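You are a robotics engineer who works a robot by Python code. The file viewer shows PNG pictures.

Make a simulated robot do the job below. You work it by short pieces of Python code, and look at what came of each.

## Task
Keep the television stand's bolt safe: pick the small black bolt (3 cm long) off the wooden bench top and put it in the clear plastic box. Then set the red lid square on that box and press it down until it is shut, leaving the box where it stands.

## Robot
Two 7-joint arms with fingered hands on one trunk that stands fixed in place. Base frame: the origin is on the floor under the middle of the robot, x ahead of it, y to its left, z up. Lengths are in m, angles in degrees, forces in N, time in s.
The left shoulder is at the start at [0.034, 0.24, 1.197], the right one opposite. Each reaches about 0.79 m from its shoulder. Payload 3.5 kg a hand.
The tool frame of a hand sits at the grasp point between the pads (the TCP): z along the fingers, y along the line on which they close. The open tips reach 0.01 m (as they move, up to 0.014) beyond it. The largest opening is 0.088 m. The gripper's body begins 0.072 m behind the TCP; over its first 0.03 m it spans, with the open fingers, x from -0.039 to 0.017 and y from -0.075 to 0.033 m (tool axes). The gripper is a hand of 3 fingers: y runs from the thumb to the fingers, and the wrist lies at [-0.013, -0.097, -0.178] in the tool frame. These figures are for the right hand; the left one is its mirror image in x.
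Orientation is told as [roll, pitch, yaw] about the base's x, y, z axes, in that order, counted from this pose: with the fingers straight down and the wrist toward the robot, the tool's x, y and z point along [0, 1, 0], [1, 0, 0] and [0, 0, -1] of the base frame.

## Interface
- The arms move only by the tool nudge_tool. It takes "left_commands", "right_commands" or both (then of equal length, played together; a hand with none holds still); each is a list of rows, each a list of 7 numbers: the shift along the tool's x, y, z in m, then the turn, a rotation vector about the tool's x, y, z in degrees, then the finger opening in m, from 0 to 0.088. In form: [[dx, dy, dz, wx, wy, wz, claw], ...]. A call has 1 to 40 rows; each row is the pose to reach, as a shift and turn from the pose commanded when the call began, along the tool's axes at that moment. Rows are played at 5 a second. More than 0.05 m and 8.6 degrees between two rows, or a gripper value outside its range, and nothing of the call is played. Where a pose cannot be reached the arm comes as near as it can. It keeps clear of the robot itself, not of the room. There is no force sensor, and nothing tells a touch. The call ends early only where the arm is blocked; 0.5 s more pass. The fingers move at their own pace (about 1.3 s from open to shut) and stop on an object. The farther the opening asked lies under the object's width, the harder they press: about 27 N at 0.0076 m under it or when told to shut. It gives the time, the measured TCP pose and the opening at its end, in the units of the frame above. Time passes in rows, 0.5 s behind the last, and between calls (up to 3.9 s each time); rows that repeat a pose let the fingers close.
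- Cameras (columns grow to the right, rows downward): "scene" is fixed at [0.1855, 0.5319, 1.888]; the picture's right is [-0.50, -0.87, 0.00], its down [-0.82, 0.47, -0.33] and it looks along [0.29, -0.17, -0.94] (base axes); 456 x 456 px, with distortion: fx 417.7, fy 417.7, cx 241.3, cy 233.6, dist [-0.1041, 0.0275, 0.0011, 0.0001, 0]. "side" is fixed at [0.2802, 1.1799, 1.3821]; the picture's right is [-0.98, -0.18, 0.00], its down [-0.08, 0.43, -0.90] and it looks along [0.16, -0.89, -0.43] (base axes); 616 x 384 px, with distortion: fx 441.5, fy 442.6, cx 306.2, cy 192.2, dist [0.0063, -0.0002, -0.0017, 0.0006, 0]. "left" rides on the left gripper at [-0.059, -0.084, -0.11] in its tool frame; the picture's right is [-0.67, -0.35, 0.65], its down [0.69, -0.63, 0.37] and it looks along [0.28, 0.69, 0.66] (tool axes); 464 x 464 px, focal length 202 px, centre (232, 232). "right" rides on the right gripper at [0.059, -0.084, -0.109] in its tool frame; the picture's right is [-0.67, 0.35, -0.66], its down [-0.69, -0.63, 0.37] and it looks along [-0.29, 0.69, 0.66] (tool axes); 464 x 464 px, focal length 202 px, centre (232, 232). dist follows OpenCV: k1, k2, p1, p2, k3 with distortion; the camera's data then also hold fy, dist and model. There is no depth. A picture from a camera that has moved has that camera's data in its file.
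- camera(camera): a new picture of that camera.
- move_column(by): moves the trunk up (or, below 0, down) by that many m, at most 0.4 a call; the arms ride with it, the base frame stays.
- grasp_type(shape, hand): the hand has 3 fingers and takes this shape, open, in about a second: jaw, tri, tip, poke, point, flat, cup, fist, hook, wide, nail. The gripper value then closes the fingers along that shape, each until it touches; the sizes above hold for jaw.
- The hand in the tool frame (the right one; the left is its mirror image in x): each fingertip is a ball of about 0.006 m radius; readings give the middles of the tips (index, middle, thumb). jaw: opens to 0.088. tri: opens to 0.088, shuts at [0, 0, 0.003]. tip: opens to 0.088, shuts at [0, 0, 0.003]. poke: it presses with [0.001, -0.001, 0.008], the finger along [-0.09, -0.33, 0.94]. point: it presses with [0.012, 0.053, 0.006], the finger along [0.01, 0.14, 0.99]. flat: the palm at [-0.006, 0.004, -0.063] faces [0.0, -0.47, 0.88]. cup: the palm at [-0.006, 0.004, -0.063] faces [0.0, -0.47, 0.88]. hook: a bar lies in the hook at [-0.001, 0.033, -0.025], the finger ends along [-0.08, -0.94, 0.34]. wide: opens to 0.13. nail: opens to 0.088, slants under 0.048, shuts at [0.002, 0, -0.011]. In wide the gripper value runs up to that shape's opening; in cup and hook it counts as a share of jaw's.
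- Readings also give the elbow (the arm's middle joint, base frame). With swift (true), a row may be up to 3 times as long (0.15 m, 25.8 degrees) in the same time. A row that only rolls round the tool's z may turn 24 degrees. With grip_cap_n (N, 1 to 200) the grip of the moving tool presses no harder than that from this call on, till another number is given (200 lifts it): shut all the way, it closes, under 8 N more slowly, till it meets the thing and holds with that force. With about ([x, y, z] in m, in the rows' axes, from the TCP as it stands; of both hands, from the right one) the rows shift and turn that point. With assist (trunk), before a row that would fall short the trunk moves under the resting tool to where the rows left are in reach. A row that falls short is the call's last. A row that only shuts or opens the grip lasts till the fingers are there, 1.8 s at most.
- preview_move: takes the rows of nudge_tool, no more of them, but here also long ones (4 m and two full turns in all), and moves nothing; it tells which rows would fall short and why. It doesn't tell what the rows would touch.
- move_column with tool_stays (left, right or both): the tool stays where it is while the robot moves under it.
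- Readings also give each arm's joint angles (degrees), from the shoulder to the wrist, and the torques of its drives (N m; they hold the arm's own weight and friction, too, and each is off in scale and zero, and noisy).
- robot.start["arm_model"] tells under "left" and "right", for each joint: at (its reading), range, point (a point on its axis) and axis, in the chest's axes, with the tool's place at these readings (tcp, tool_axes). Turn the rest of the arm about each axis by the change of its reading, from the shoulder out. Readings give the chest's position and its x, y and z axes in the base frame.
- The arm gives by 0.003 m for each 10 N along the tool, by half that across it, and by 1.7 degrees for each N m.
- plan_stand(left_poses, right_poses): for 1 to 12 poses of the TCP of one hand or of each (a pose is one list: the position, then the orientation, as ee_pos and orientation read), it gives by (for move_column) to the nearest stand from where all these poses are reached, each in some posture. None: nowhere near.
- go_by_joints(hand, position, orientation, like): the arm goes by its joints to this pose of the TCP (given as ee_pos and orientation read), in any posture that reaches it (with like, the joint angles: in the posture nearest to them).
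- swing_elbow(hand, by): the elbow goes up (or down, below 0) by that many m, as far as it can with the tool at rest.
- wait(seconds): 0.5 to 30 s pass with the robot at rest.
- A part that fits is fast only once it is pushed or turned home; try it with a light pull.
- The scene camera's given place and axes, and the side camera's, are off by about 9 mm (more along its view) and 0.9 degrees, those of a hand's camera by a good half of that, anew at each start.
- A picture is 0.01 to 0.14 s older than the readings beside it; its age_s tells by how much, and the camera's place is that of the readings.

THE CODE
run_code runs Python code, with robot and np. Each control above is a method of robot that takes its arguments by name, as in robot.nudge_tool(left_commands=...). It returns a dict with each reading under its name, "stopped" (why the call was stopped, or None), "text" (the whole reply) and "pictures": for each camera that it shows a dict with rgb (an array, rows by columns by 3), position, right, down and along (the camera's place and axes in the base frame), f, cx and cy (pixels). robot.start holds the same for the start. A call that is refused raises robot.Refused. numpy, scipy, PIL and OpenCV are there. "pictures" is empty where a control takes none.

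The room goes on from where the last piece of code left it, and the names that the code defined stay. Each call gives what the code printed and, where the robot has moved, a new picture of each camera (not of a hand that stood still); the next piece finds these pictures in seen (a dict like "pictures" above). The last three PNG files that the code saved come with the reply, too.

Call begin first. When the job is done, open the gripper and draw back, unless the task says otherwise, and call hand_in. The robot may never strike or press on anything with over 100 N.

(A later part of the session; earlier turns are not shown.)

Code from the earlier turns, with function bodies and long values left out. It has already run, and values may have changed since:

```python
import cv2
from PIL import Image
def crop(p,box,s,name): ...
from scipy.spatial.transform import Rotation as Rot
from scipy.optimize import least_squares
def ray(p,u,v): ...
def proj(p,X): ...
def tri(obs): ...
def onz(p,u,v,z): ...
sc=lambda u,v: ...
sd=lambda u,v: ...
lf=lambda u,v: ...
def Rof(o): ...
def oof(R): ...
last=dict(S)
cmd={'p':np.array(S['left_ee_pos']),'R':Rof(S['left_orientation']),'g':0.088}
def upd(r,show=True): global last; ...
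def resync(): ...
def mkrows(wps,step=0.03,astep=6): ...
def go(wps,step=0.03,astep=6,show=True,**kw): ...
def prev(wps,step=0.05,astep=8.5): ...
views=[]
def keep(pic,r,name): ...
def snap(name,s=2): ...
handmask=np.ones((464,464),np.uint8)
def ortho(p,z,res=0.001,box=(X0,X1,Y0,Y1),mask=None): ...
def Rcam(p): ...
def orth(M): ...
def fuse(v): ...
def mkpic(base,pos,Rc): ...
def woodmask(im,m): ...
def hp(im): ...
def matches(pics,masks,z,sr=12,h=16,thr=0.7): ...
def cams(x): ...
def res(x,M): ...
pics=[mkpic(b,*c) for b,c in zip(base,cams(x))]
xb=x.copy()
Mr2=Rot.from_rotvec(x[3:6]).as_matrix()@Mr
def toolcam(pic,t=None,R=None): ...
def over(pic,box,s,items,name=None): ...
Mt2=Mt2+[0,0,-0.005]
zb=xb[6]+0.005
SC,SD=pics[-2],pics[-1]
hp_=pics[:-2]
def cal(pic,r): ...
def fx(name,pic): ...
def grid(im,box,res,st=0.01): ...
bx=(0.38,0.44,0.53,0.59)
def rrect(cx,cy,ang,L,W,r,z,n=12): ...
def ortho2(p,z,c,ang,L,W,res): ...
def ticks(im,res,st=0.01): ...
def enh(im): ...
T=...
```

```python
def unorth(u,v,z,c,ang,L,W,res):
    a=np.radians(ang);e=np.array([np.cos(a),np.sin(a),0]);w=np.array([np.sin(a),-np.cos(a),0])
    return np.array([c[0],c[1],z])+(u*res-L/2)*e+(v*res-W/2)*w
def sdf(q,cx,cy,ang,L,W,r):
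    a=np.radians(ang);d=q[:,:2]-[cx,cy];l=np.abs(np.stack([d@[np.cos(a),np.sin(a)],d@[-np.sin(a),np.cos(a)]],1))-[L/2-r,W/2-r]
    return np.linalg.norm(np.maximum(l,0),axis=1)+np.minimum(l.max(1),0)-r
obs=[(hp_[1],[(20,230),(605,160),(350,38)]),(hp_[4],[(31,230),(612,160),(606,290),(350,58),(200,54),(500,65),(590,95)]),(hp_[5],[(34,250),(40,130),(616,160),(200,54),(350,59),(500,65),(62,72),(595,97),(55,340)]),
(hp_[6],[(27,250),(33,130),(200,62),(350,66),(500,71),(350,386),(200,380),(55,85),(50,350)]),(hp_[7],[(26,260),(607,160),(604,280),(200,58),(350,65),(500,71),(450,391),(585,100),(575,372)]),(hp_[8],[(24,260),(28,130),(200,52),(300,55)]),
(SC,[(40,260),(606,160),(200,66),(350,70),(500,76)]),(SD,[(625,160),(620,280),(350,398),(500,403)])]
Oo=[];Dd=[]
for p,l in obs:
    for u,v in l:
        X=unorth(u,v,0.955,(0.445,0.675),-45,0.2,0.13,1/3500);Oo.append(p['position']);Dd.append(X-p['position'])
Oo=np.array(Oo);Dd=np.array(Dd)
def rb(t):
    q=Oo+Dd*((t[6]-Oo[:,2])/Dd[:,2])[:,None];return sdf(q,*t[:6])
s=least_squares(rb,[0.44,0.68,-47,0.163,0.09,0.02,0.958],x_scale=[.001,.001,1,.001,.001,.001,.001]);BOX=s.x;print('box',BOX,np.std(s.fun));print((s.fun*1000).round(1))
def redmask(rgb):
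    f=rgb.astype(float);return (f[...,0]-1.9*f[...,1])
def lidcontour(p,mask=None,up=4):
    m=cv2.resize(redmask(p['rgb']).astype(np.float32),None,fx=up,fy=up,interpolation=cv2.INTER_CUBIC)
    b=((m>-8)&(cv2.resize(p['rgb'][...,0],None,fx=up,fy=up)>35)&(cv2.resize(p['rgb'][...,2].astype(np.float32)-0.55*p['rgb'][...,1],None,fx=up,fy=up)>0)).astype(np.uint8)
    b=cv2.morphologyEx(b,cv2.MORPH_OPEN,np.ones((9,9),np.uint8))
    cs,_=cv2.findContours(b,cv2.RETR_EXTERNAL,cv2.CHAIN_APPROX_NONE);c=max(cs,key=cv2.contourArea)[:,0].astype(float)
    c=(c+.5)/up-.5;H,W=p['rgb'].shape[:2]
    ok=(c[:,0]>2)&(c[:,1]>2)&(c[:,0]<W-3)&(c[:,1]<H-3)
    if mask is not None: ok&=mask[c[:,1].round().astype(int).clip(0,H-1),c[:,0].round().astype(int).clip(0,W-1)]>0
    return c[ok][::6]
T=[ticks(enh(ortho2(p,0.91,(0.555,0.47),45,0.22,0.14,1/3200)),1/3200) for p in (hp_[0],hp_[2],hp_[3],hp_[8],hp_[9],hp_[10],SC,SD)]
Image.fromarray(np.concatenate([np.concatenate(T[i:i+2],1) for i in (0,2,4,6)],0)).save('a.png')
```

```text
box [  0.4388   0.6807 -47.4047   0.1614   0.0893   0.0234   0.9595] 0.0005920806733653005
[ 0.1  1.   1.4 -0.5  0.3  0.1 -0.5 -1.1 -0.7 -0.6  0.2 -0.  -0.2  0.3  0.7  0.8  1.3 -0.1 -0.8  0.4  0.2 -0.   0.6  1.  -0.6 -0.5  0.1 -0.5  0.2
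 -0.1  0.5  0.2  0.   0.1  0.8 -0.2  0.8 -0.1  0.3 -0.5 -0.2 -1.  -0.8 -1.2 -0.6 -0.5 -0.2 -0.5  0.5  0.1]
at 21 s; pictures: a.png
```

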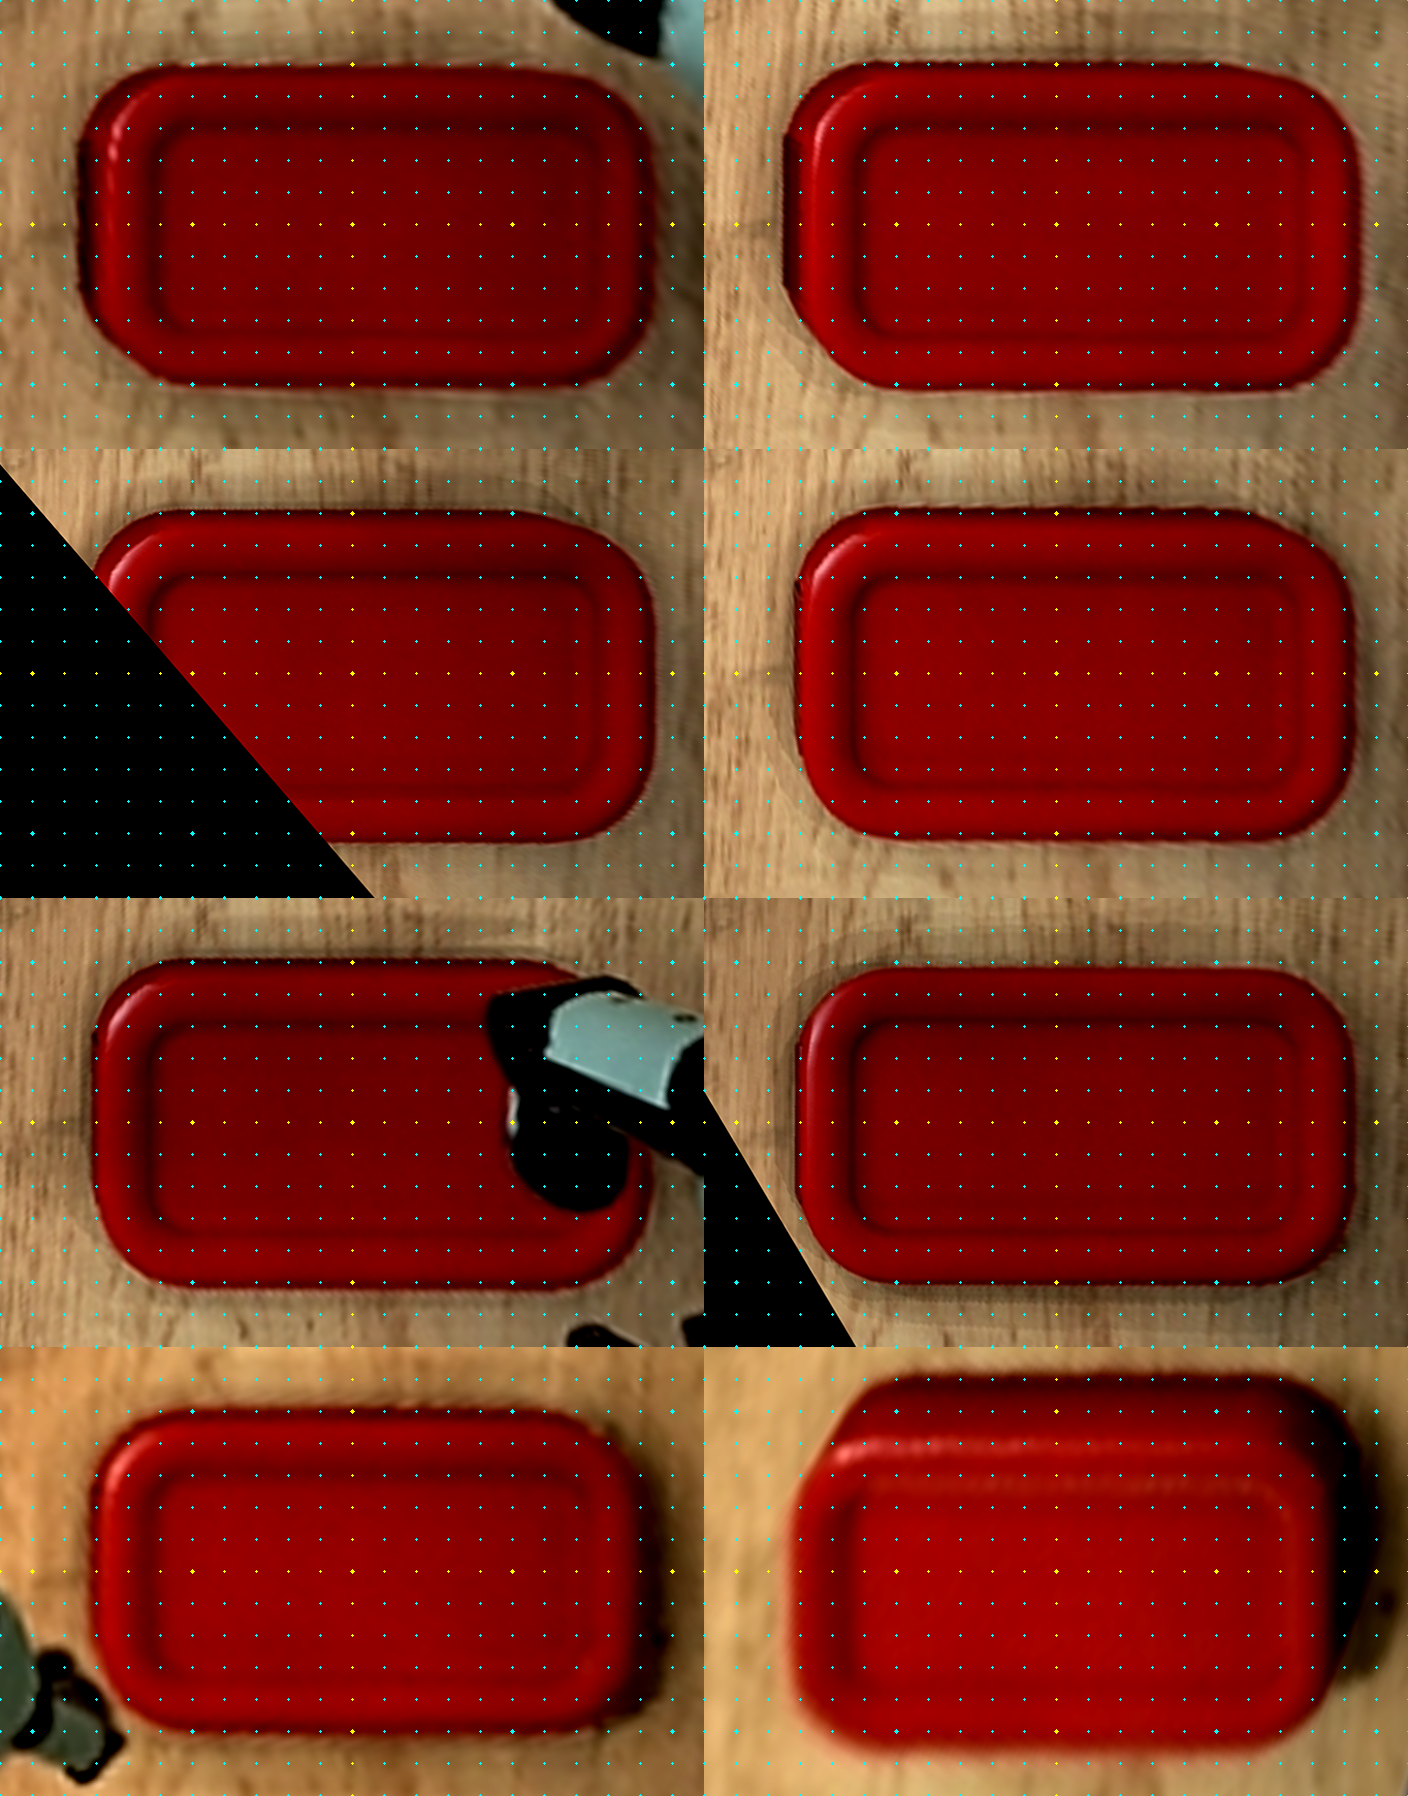

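```python
BY=45.7;Rb=Rof([0,0,BY]);bolt=np.array([0.4098,0.5655,0.9])
tb=bolt-Rb@np.array([-0.0017,0,0])
go([([0.43,0.55,1.02],[0,0,BY],0.016),([tb[0],tb[1],0.99],None,None),([tb[0],tb[1],0.93],None,None)],step=0.02)
def look(name=None):
    r=robot.camera(camera='left');pic=r['pictures']['left']
    return cal(pic,r if 'left_ee_pos' in r else last),r
def localize(c,refs,z=None,mask=None):
    z=zb if z is None else z
    for it in range(2):
        M=matches([c]+refs,[handmask if mask is None else mask]+[handmask]*len(refs),z,sr=6,thr=0.65) if False else np.concatenate([m for m in [np.reshape(matches([c,q],[handmask if mask is None else mask,handmask],z,sr=7,thr=0.65),(-1,8))+np.r_[0,k,[0]*6] for k,q in enumerate(refs)]])
        j=M[:,1].astype(int)-1
        o=np.array([q['position'] for q in refs])[j];w=np.einsum('nij,nj->ni',np.array([Rcam(q) for q in refs])[j],M[:,5:8]);B=o+w*((z-o[:,2])/w[:,2])[:,None]
        def f(e):
            Rc=Rot.from_rotvec(e[3:]).as_matrix()@Rcam(c);o=c['position']+e[:3];w=M[:,2:5]@Rc.T
            r=((o+w*((z-o[2])/w[:,2])[:,None])-B)[:,:2].ravel()/0.0005
            return np.r_[np.sign(r)*np.sqrt(np.log1p(r*r))*0.6,e/np.r_[[0.001]*3,[0.002]*3]]
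        s=least_squares(f,np.zeros(6),x_scale=0.001);e=s.x
        c=mkpic(c,c['position']+e[:3],Rot.from_rotvec(e[3:]).as_matrix()@Rcam(c))
    Rt=Rcam(c)@Mr2.T;pt=c['position']-Rt@Mt2
    return c,pt,Rt,len(M)
c,r=look();print(r.keys());print(last['left_fingertips'],cmd['p'])
c,pt,Rt,n=localize(c,[hp_[3],hp_[4],hp_[8],hp_[2]]);print(pt,oof(Rt),n)
tips=pt+np.array(last['left_fingertips'])@Rt.T;print(tips,(tips[0]+tips[2])/2)
td=tips[[0,2]].copy();td[:,2]=0.902
over(c,(190,200,330,340),6,[('ball',tips,(0,255,0)),('pt',td,(255,0,0))],'a.png');
```

```text
t 24.0 stop None pos [0.4089, 0.5667, 0.9304] ori [0.3, -0.2, 45.3] open 0.0165 
  q [-8.9, 75.3, 38.8, 113.8, 87.8, -107.9, 87.3] elbow [0.06, 0.5373, 1.017] 
  tau [3.5, 12.26, 3.56, 0.59, -0.3, 0.18, -0.03]
dict_keys(['stopped', 'text', 'taken', 'pictures'])
[[-0.0019, 0.0153, -0.0101], [0.0068, -0.0026, -0.0406], [-0.0023, -0.0151, -0.0113]] [0.4086 0.5667 0.93  ]
[0.4083 0.5672 0.9311] [ 0.2691 -0.2045 45.3234] 542
[[0.4204 0.5767 0.9413]
 [0.4016 0.5699 0.9718]
 [0.3993 0.5548 0.9424]] [0.4098 0.5658 0.9418]
at 24 s; pictures: scene, left, side, a.png
```

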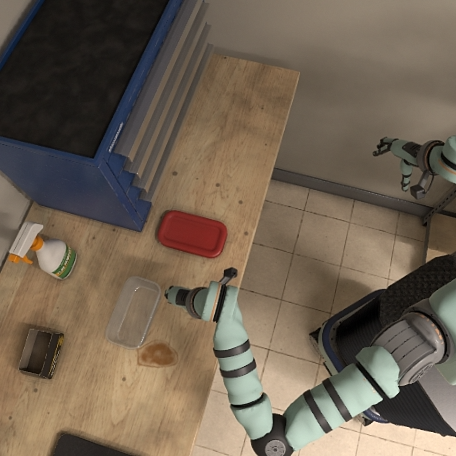

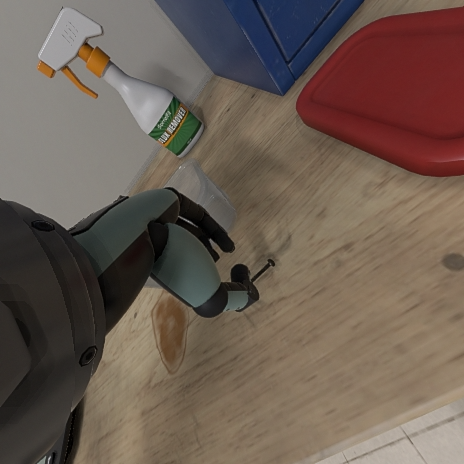

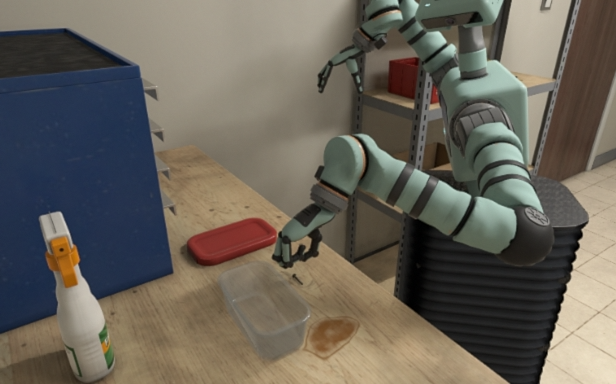

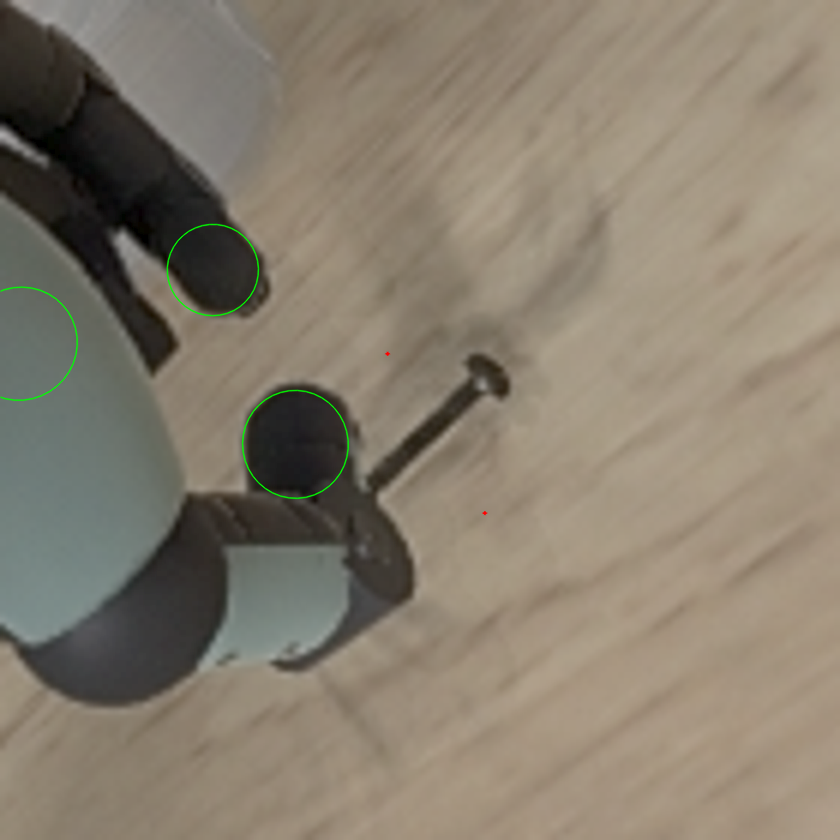

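```python
refs=[hp_[3],hp_[4],hp_[8],c]
for z in (0.906,0.901,0.899):
    go([([tb[0],tb[1],z],None,None)],step=0.008)
    c2,r=look();c2,pt,Rt,n=localize(c2,refs);print('  cmd',z,'loc',pt,oof(Rt),n,last['left_fingertips'])
tips=pt+np.array(last['left_fingertips'])@Rt.T;print(tips,(tips[0]+tips[2])/2)
over(c2,(190,200,330,340),6,[('ball',tips,(0,255,0))],'a.png');
crop(robot.camera(camera='side')['pictures']['side'],(240,210,360,310),8,'b.png')
```

```text
t 25.1 stop None pos [0.4089, 0.5666, 0.9078] ori [0.3, -0.2, 45.3] open 0.0165 
  q [-8.8, 72.9, 35.9, 114.5, 83.5, -105.2, 86.5] elbow [0.0564, 0.5362, 1.0013] 
  tau [3.62, 12.68, 3.73, 0.56, -0.27, 0.14, 0.02]
  cmd 0.906 loc [0.4083 0.5657 0.908 ] [ 0.2524 -0.2424 45.3039] 491 [[-0.0019, 0.0153, -0.0101], [0.0068, -0.0026, -0.0406], [-0.0023, -0.0151, -0.0113]]
t 25.7 stop None pos [0.4069, 0.5668, 0.9016] ori [0.3, -0.2, 45.3] open 0.0165 
  q [-8.9, 72.3, 35.3, 114.6, 82.6, -104.6, 86.2] elbow [0.0558, 0.5342, 0.9982] 
  tau [3.75, 12.46, 3.22, 0.67, -0.19, 0.16, 0.07]
  cmd 0.901 loc [0.4078 0.566  0.9026] [ 0.3116 -0.2312 45.2845] 463 [[-0.0019, 0.0153, -0.0101], [0.0068, -0.0026, -0.0406], [-0.0023, -0.0151, -0.0113]]
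t 26.1 stop None pos [0.4083, 0.566, 0.8995] ori [0.3, -0.2, 45.3] open 0.0165 
  q [-8.9, 72.1, 35.2, 114.5, 82.2, -104.3, 85.9] elbow [0.0561, 0.5332, 0.9985] 
  tau [3.64, 11.69, 3.6, 1.03, -0.35, 0.14, -0.05]
  cmd 0.899 loc [0.4076 0.5666 0.9005] [ 0.2642 -0.2076 45.2921] 455 [[-0.0019, 0.0153, -0.0101], [0.0068, -0.0026, -0.0406], [-0.0023, -0.0151, -0.0113]]
[[0.4198 0.5761 0.9107]
 [0.401  0.5693 0.9412]
 [0.3987 0.5542 0.9118]] [0.4092 0.5652 0.9112]
at 26 s; pictures: scene, left, side, a.png, b.png
```

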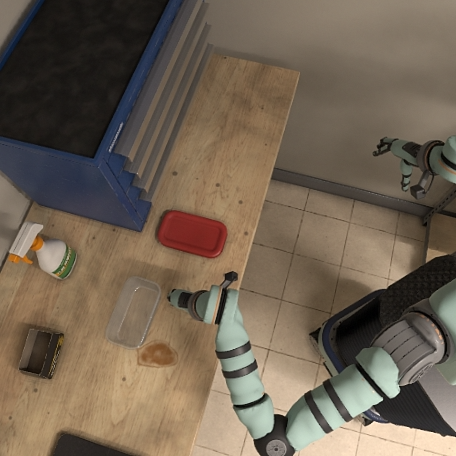

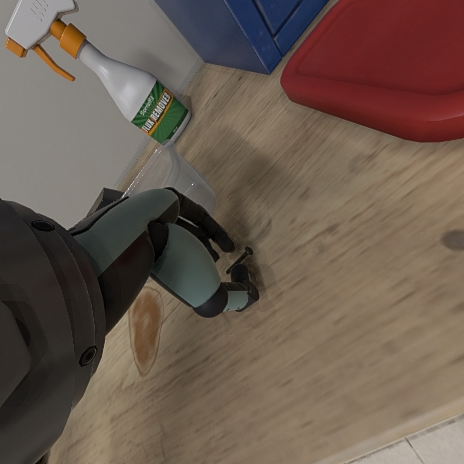

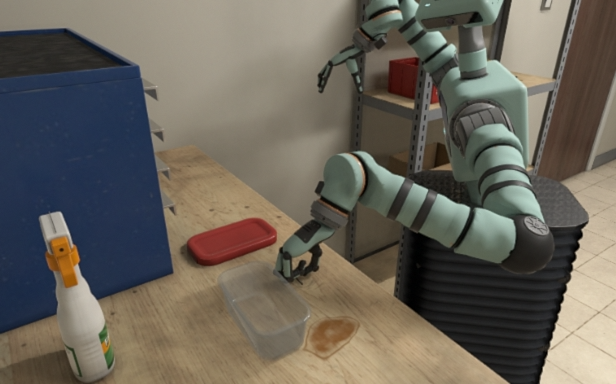

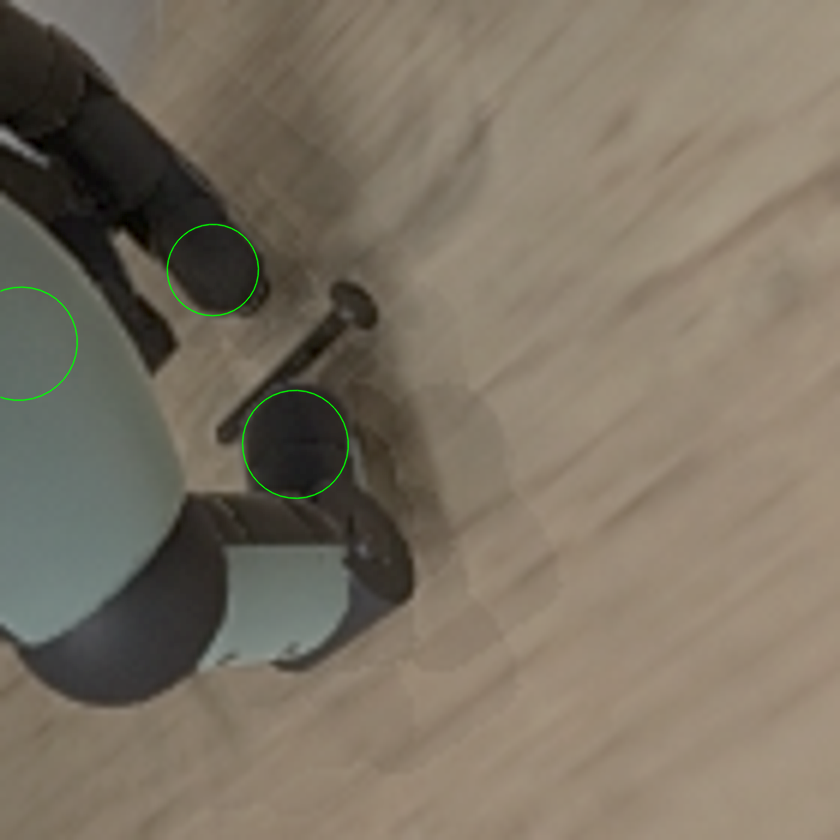

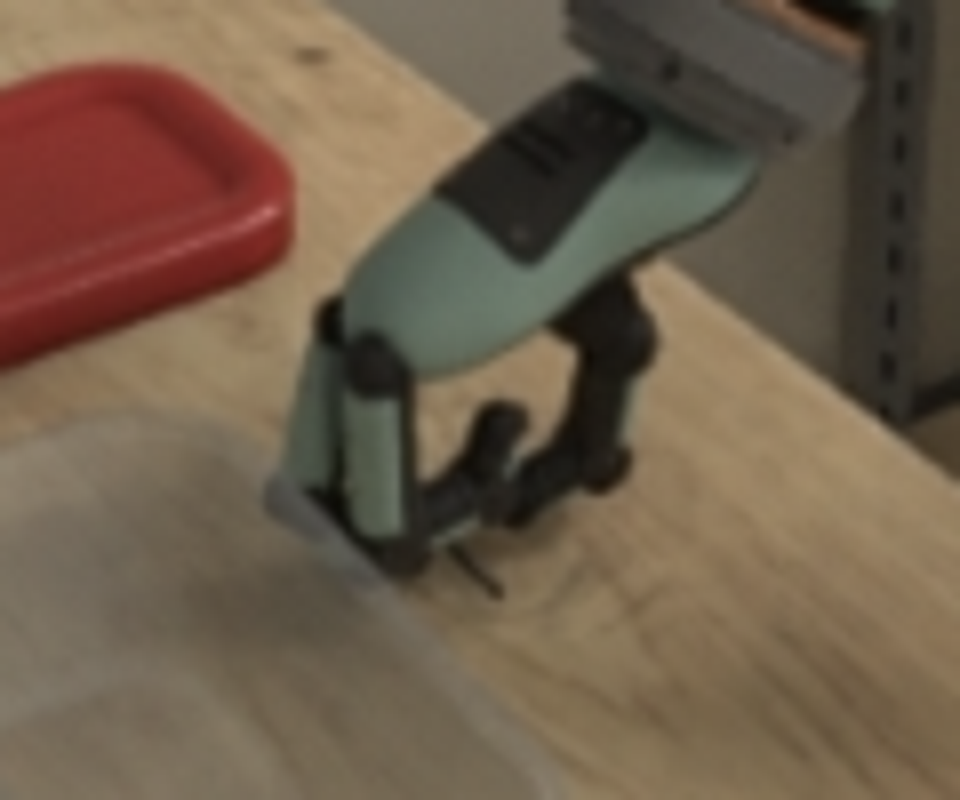

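```python
tb2=tb+[0.0004,0.0004,0]
for z in (0.8965,0.895,0.8935):
    go([([tb2[0],tb2[1],z],None,None)],step=0.008)
    c2,r=look();c2,pt,Rt,n=localize(c2,refs);print('  cmd',z,'loc',pt,oof(Rt),n,last['left_fingertips'])
    if pt[2]-z>0.0028: break
tips=pt+np.array(last['left_fingertips'])@Rt.T;print(tips,(tips[0]+tips[2])/2)
over(c2,(190,200,330,340),6,[('ball',tips,(0,255,0))],'a.png');
crop(robot.camera(camera='side')['pictures']['side'],(240,210,360,310),8,'b.png')
```

```text
t 26.7 stop None pos [0.4098, 0.5669, 0.8978] ori [0.3, -0.2, 45.3] open 0.0165 
  q [-8.7, 71.9, 34.6, 114.3, 81.6, -103.9, 85.8] elbow [0.057, 0.5308, 0.9979] 
  tau [3.95, 11.65, 3.53, 0.66, -0.39, 0.15, -0.01]
  cmd 0.8965 loc [0.4088 0.5667 0.8979] [ 0.2492 -0.2305 45.3224] 447 [[-0.0019, 0.0153, -0.0101], [0.0068, -0.0026, -0.0406], [-0.0023, -0.0151, -0.0113]]
t 27.1 stop None pos [0.4066, 0.5673, 0.8959] ori [0.3, -0.2, 45.3] open 0.0165 
  q [-8.8, 71.7, 34.6, 114.5, 81.4, -103.8, 85.7] elbow [0.056, 0.5341, 0.997] 
  tau [3.2, 11.63, 3.75, 1.1, -0.34, 0.17, 0.01]
  cmd 0.895 loc [0.408  0.5665 0.8967] [ 0.2595 -0.25   45.321 ] 451 [[-0.0019, 0.0153, -0.0101], [0.0068, -0.0026, -0.0406], [-0.0023, -0.0151, -0.0113]]
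t 27.7 stop None pos [0.4084, 0.5662, 0.895] ori [0.3, -0.3, 45.3] open 0.0163 
  q [-8.7, 71.7, 34.3, 114.5, 81.2, -103.6, 85.8] elbow [0.0523, 0.5311, 0.996] 
  tau [2.66, 11.28, 2.89, 1.18, 0.08, 0.13, 0.01]
  cmd 0.8935 loc [0.4085 0.5661 0.8959] [ 0.2369 -0.2999 45.3132] 437 [[-0.0018, 0.0141, -0.0112], [0.0068, -0.0026, -0.0406], [-0.0023, -0.0151, -0.0113]]
[[0.4197 0.5748 0.9072]
 [0.4019 0.5688 0.9365]
 [0.3996 0.5537 0.9071]] [0.4096 0.5642 0.9071]
at 28 s; pictures: scene, left, side, a.png, b.png
```

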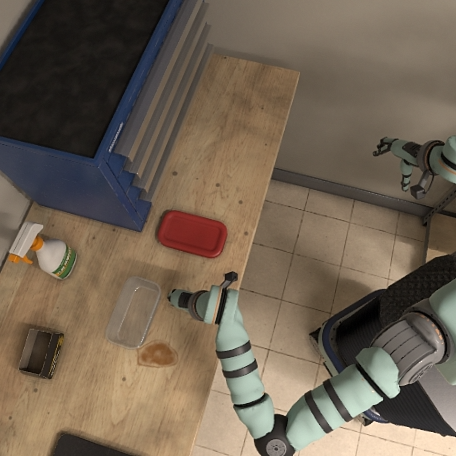

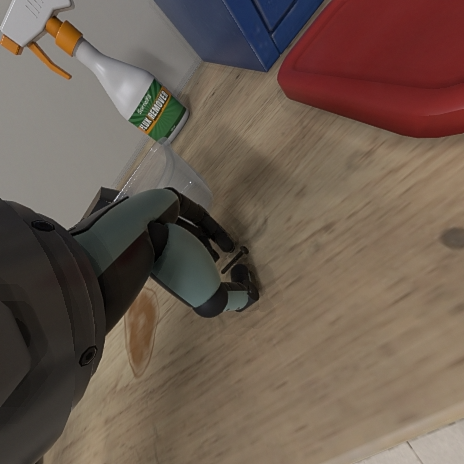

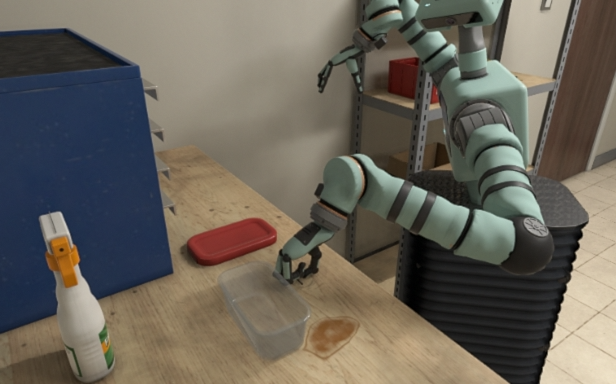

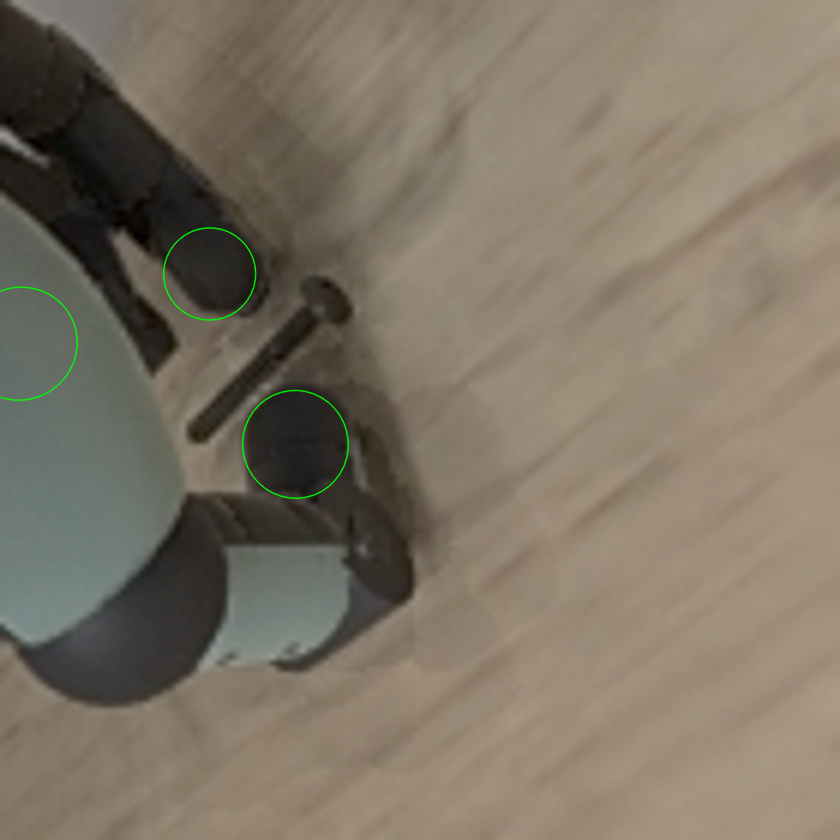

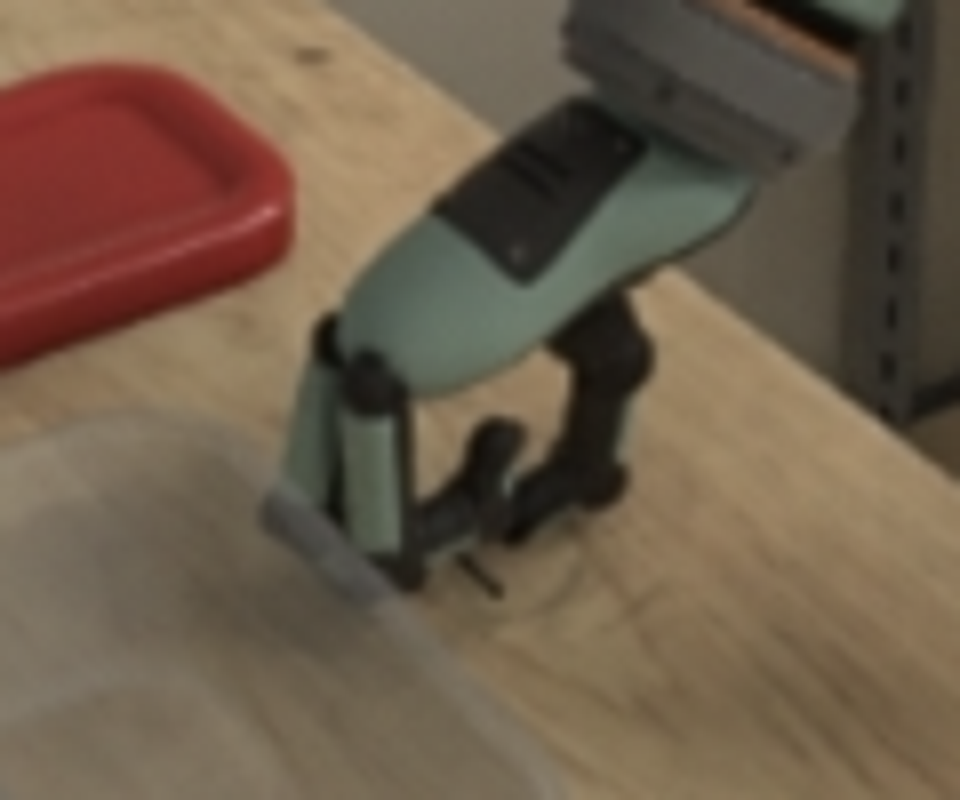

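```python
go([(None,None,0.0)]*3,grip_cap_n=5)
print(last['left_fingertips'])
c2,r=look()
over(c2,(190,200,330,340),6,[],'a.png');
```

```text
t 29.0 stop None pos [0.4084, 0.5659, 0.8945] ori [0.3, -0.2, 45.3] open 0.0009 
  q [-8.7, 71.6, 34.3, 114.5, 81.2, -103.6, 85.8] elbow [0.0523, 0.5311, 0.996] 
  tau [3.05, 11.14, 3.11, 0.7, -0.26, 0.24, -0.05]
[[-0.0033, 0.0043, -0.0115], [0.0068, -0.0026, -0.0406], [-0.0016, -0.0077, -0.0123]]
at 29 s; pictures: scene, left, side, a.png
```

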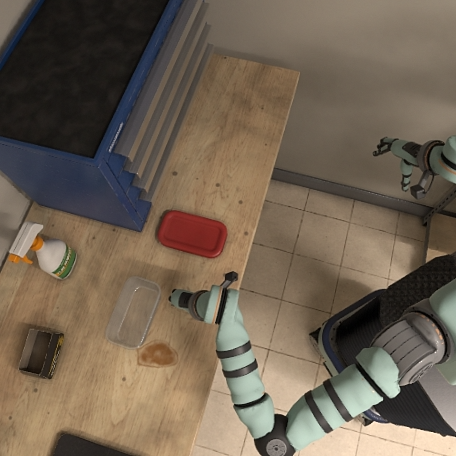

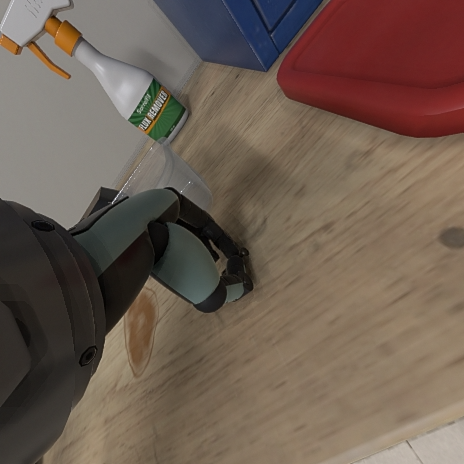

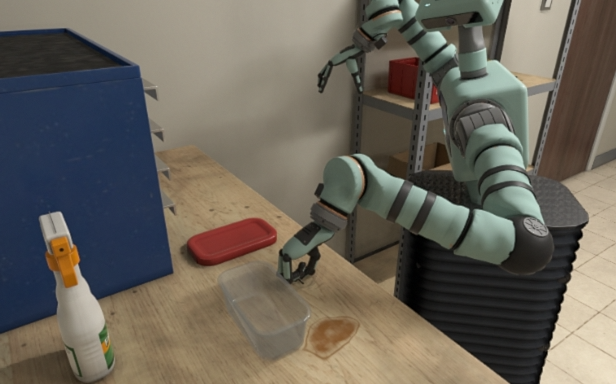

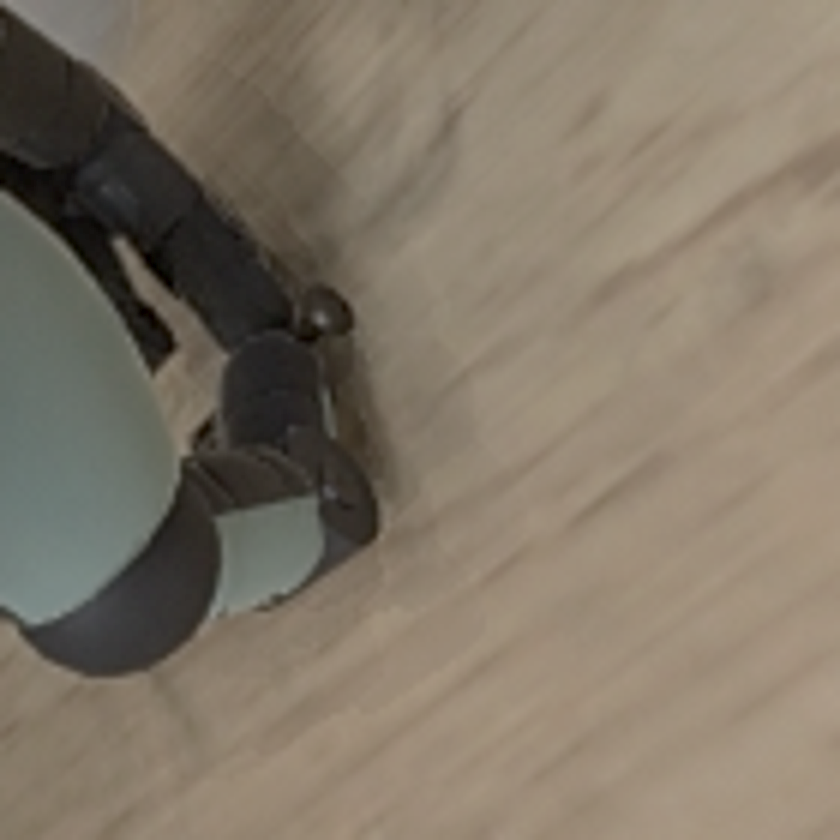

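```python
go([([tb2[0],tb2[1],0.9095],None,None)],step=0.008)
print(last['left_fingertips'])
c2,r=look()
over(c2,(190,200,330,340),6,[],'a.png');
crop(robot.camera(camera='side')['pictures']['side'],(240,210,360,310),8,'b.png')
```

```text
t 29.9 stop None pos [0.4077, 0.5666, 0.9111] ori [0.3, -0.2, 45.3] open 0.0002 
  q [-9.2, 73.4, 36.5, 114.4, 84.1, -105.3, 86.5] elbow [0.058, 0.5329, 1.0026] 
  tau [3.29, 11.96, 3.21, 0.64, -0.37, 0.22, -0.02]
[[-0.0026, 0.0031, -0.0103], [0.0069, -0.003, -0.0464], [-0.0016, -0.0077, -0.0123]]
at 30 s; pictures: scene, left, side, a.png, b.png
```

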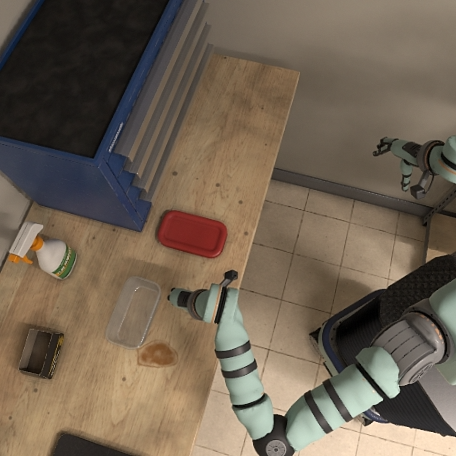

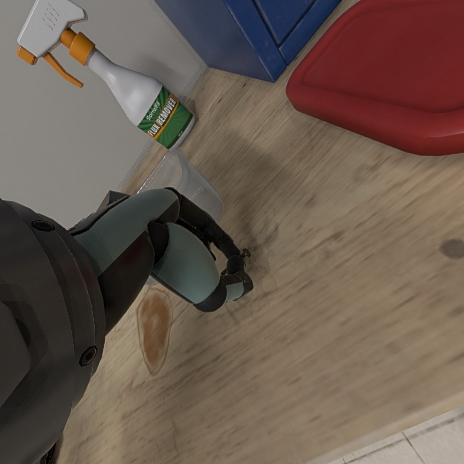

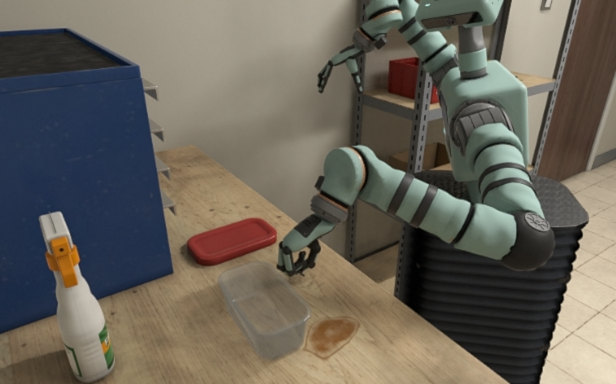

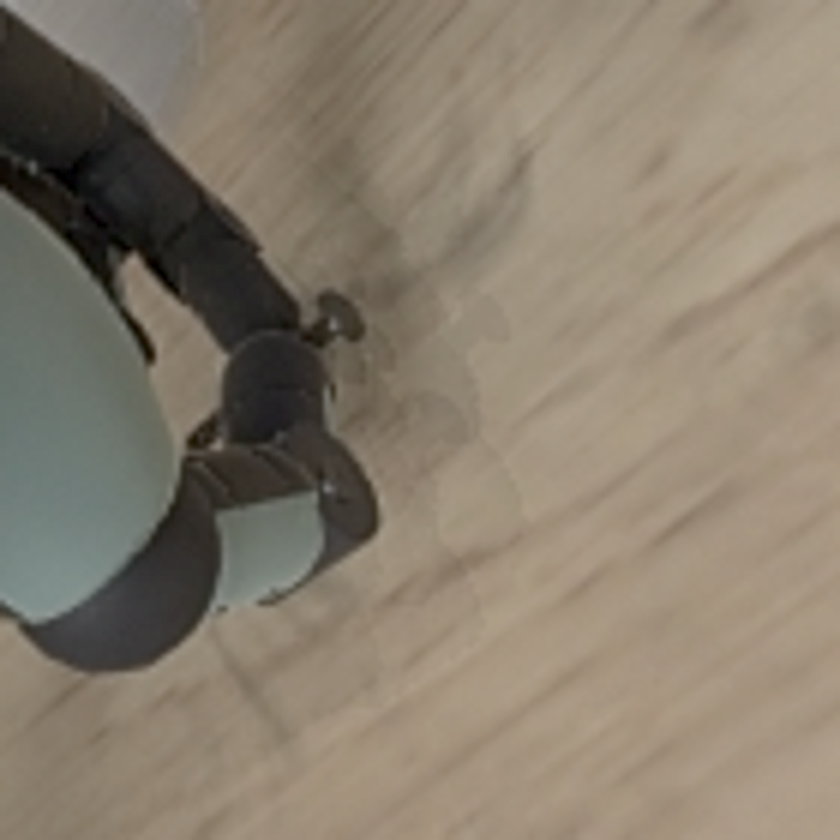

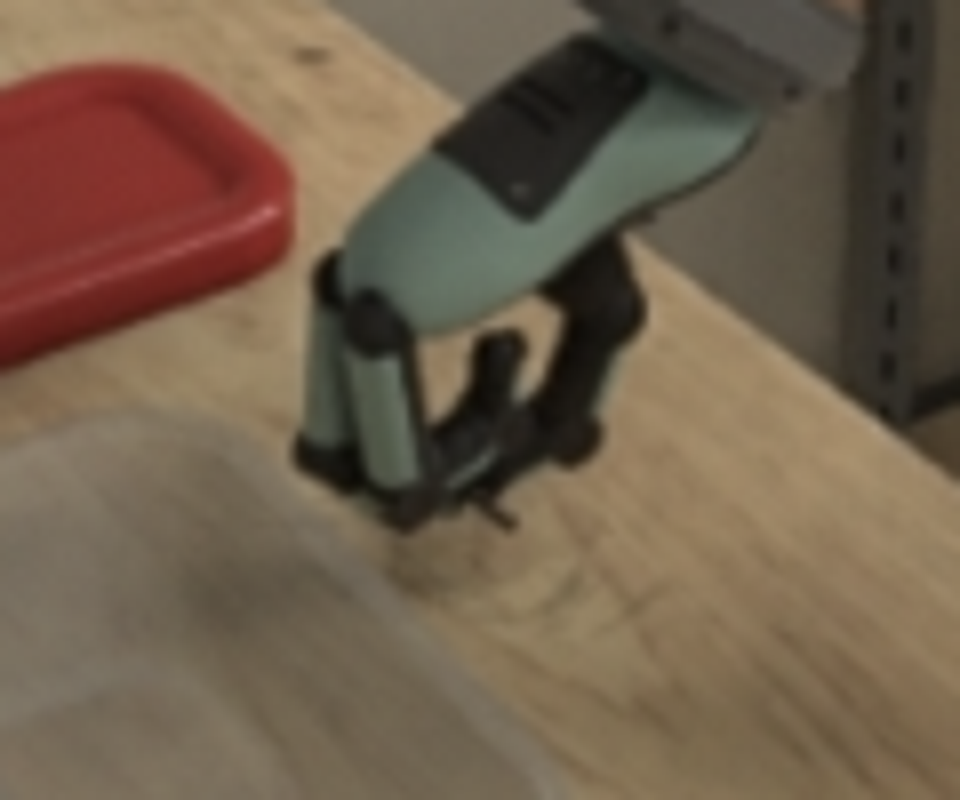

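```python
go([([tb2[0],tb2[1],0.985],None,None)],step=0.008)
c2,r=look();over(c2,(190,200,330,340),6,[],'a.png');
for yaw in (130,110,90,0,-15,-30):
    print('yaw',yaw);prev([([0.439,0.68,0.985],[0,0,yaw],None),([0.439,0.68,0.905],None,None)])
```

```text
t 32.3 stop None pos [0.409, 0.568, 0.9867] ori [0.3, -0.2, 45.3] open 0.0002 
  q [-10.1, 82.1, 46.4, 111.4, 98.2, -113.7, 89.6] elbow [0.0712, 0.5426, 1.0496] 
  tau [3.96, 12.42, 3.52, -0.24, -0.44, 0.21, 0.01]
yaw 130
every row is in reach
left fingertips at the last pose, as now bent (base frame): [[0.439, 0.685, 0.916], [0.435, 0.674, 0.953], [0.445, 0.676, 0.918]]
yaw 110
every row is in reach
left fingertips at the last pose, as now bent (base frame): [[0.441, 0.684, 0.916], [0.433, 0.675, 0.953], [0.443, 0.674, 0.918]]
yaw 90
every row is in reach
left fingertips at the last pose, as now bent (base frame): [[0.442, 0.684, 0.916], [0.432, 0.678, 0.953], [0.441, 0.673, 0.918]]
yaw 0
every row is in reach
left fingertips at the last pose, as now bent (base frame): [[0.443, 0.677, 0.916], [0.437, 0.687, 0.953], [0.432, 0.678, 0.918]]
yaw -15
every row is in reach
left fingertips at the last pose, as now bent (base frame): [[0.442, 0.676, 0.916], [0.439, 0.687, 0.953], [0.432, 0.68, 0.918]]
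yaw -30
every row is in reach
left fingertips at the last pose, as now bent (base frame): [[0.441, 0.675, 0.916], [0.441, 0.687, 0.953], [0.432, 0.681, 0.918]]
at 32 s; pictures: scene, left, side, a.png
```

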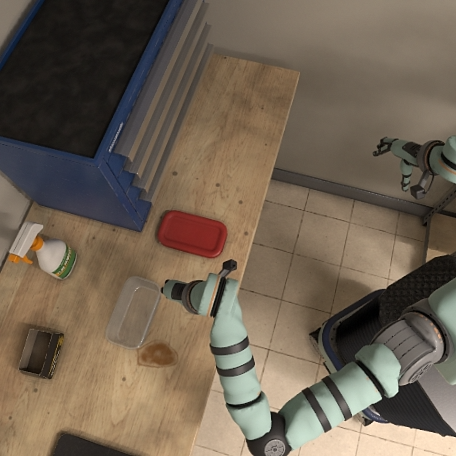

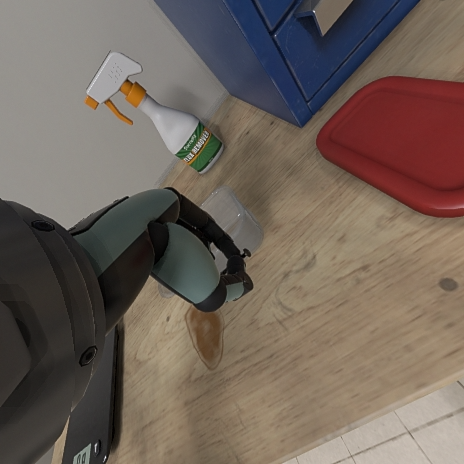

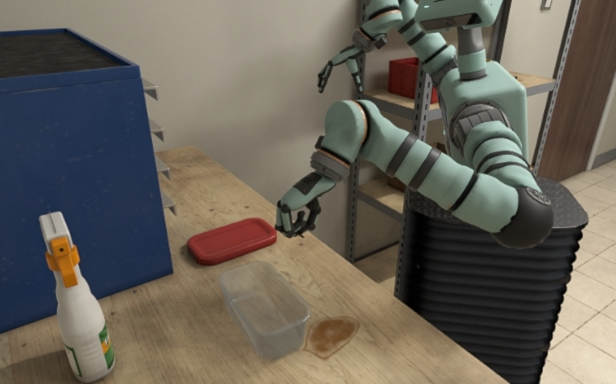

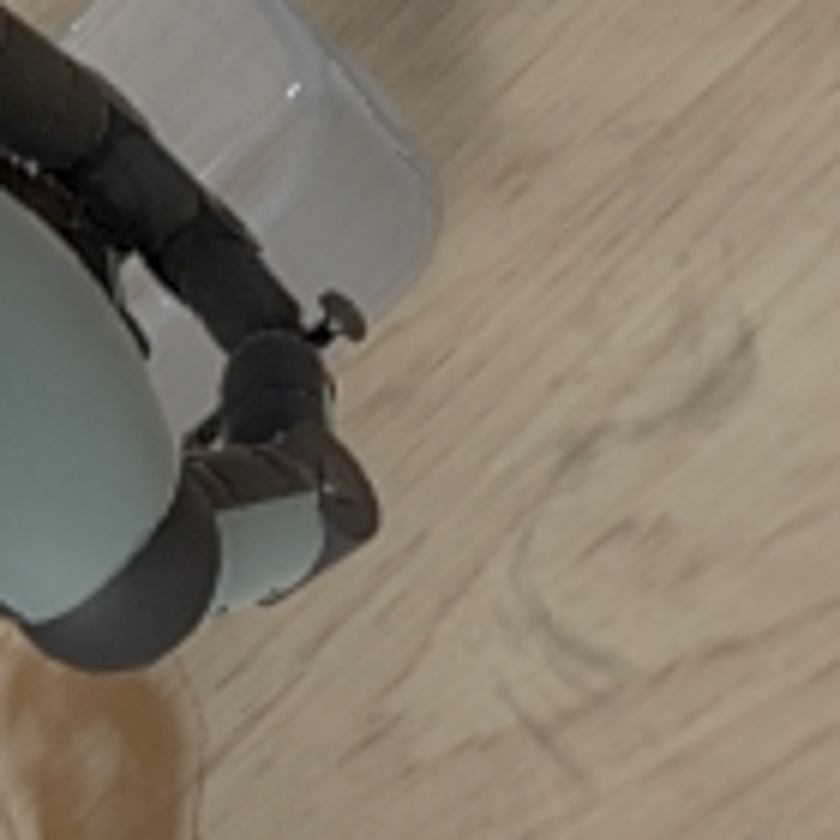

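```python
go([([0.439,0.68,0.985],None,None)],step=0.012)
go([([0.439,0.68,0.985],[0,0,120],None)],astep=4)
c2,r=look();rim=rrect(*BOX)
over(c2,(100,100,464,464),3,[('line',rim,(0,255,0))],'a.png');
```

```text
t 34.9 stop None pos [0.4389, 0.6806, 0.9861] ori [0.3, -0.2, 45.3] open 0.0002 
  q [4.5, 84.2, 35.1, 82.6, 90.3, -100.4, 62.1] elbow [0.1065, 0.5386, 1.0527] 
  tau [4.1, 15.21, 3.27, 1.44, -0.29, 0.33, 0.06]
t 39.1 stop None pos [0.4405, 0.6802, 0.9854] ori [0.0, -0.1, 119.7] open 0.0002 
  q [56.2, 90.2, -28.7, 66.3, 111.8, -148.4, 160.4] elbow [0.2013, 0.5226, 1.1065] 
  tau [8.14, 12.5, 3.37, 0.12, -0.39, -0.22, -0.02]
at 39 s; pictures: scene, left, side, a.png
```

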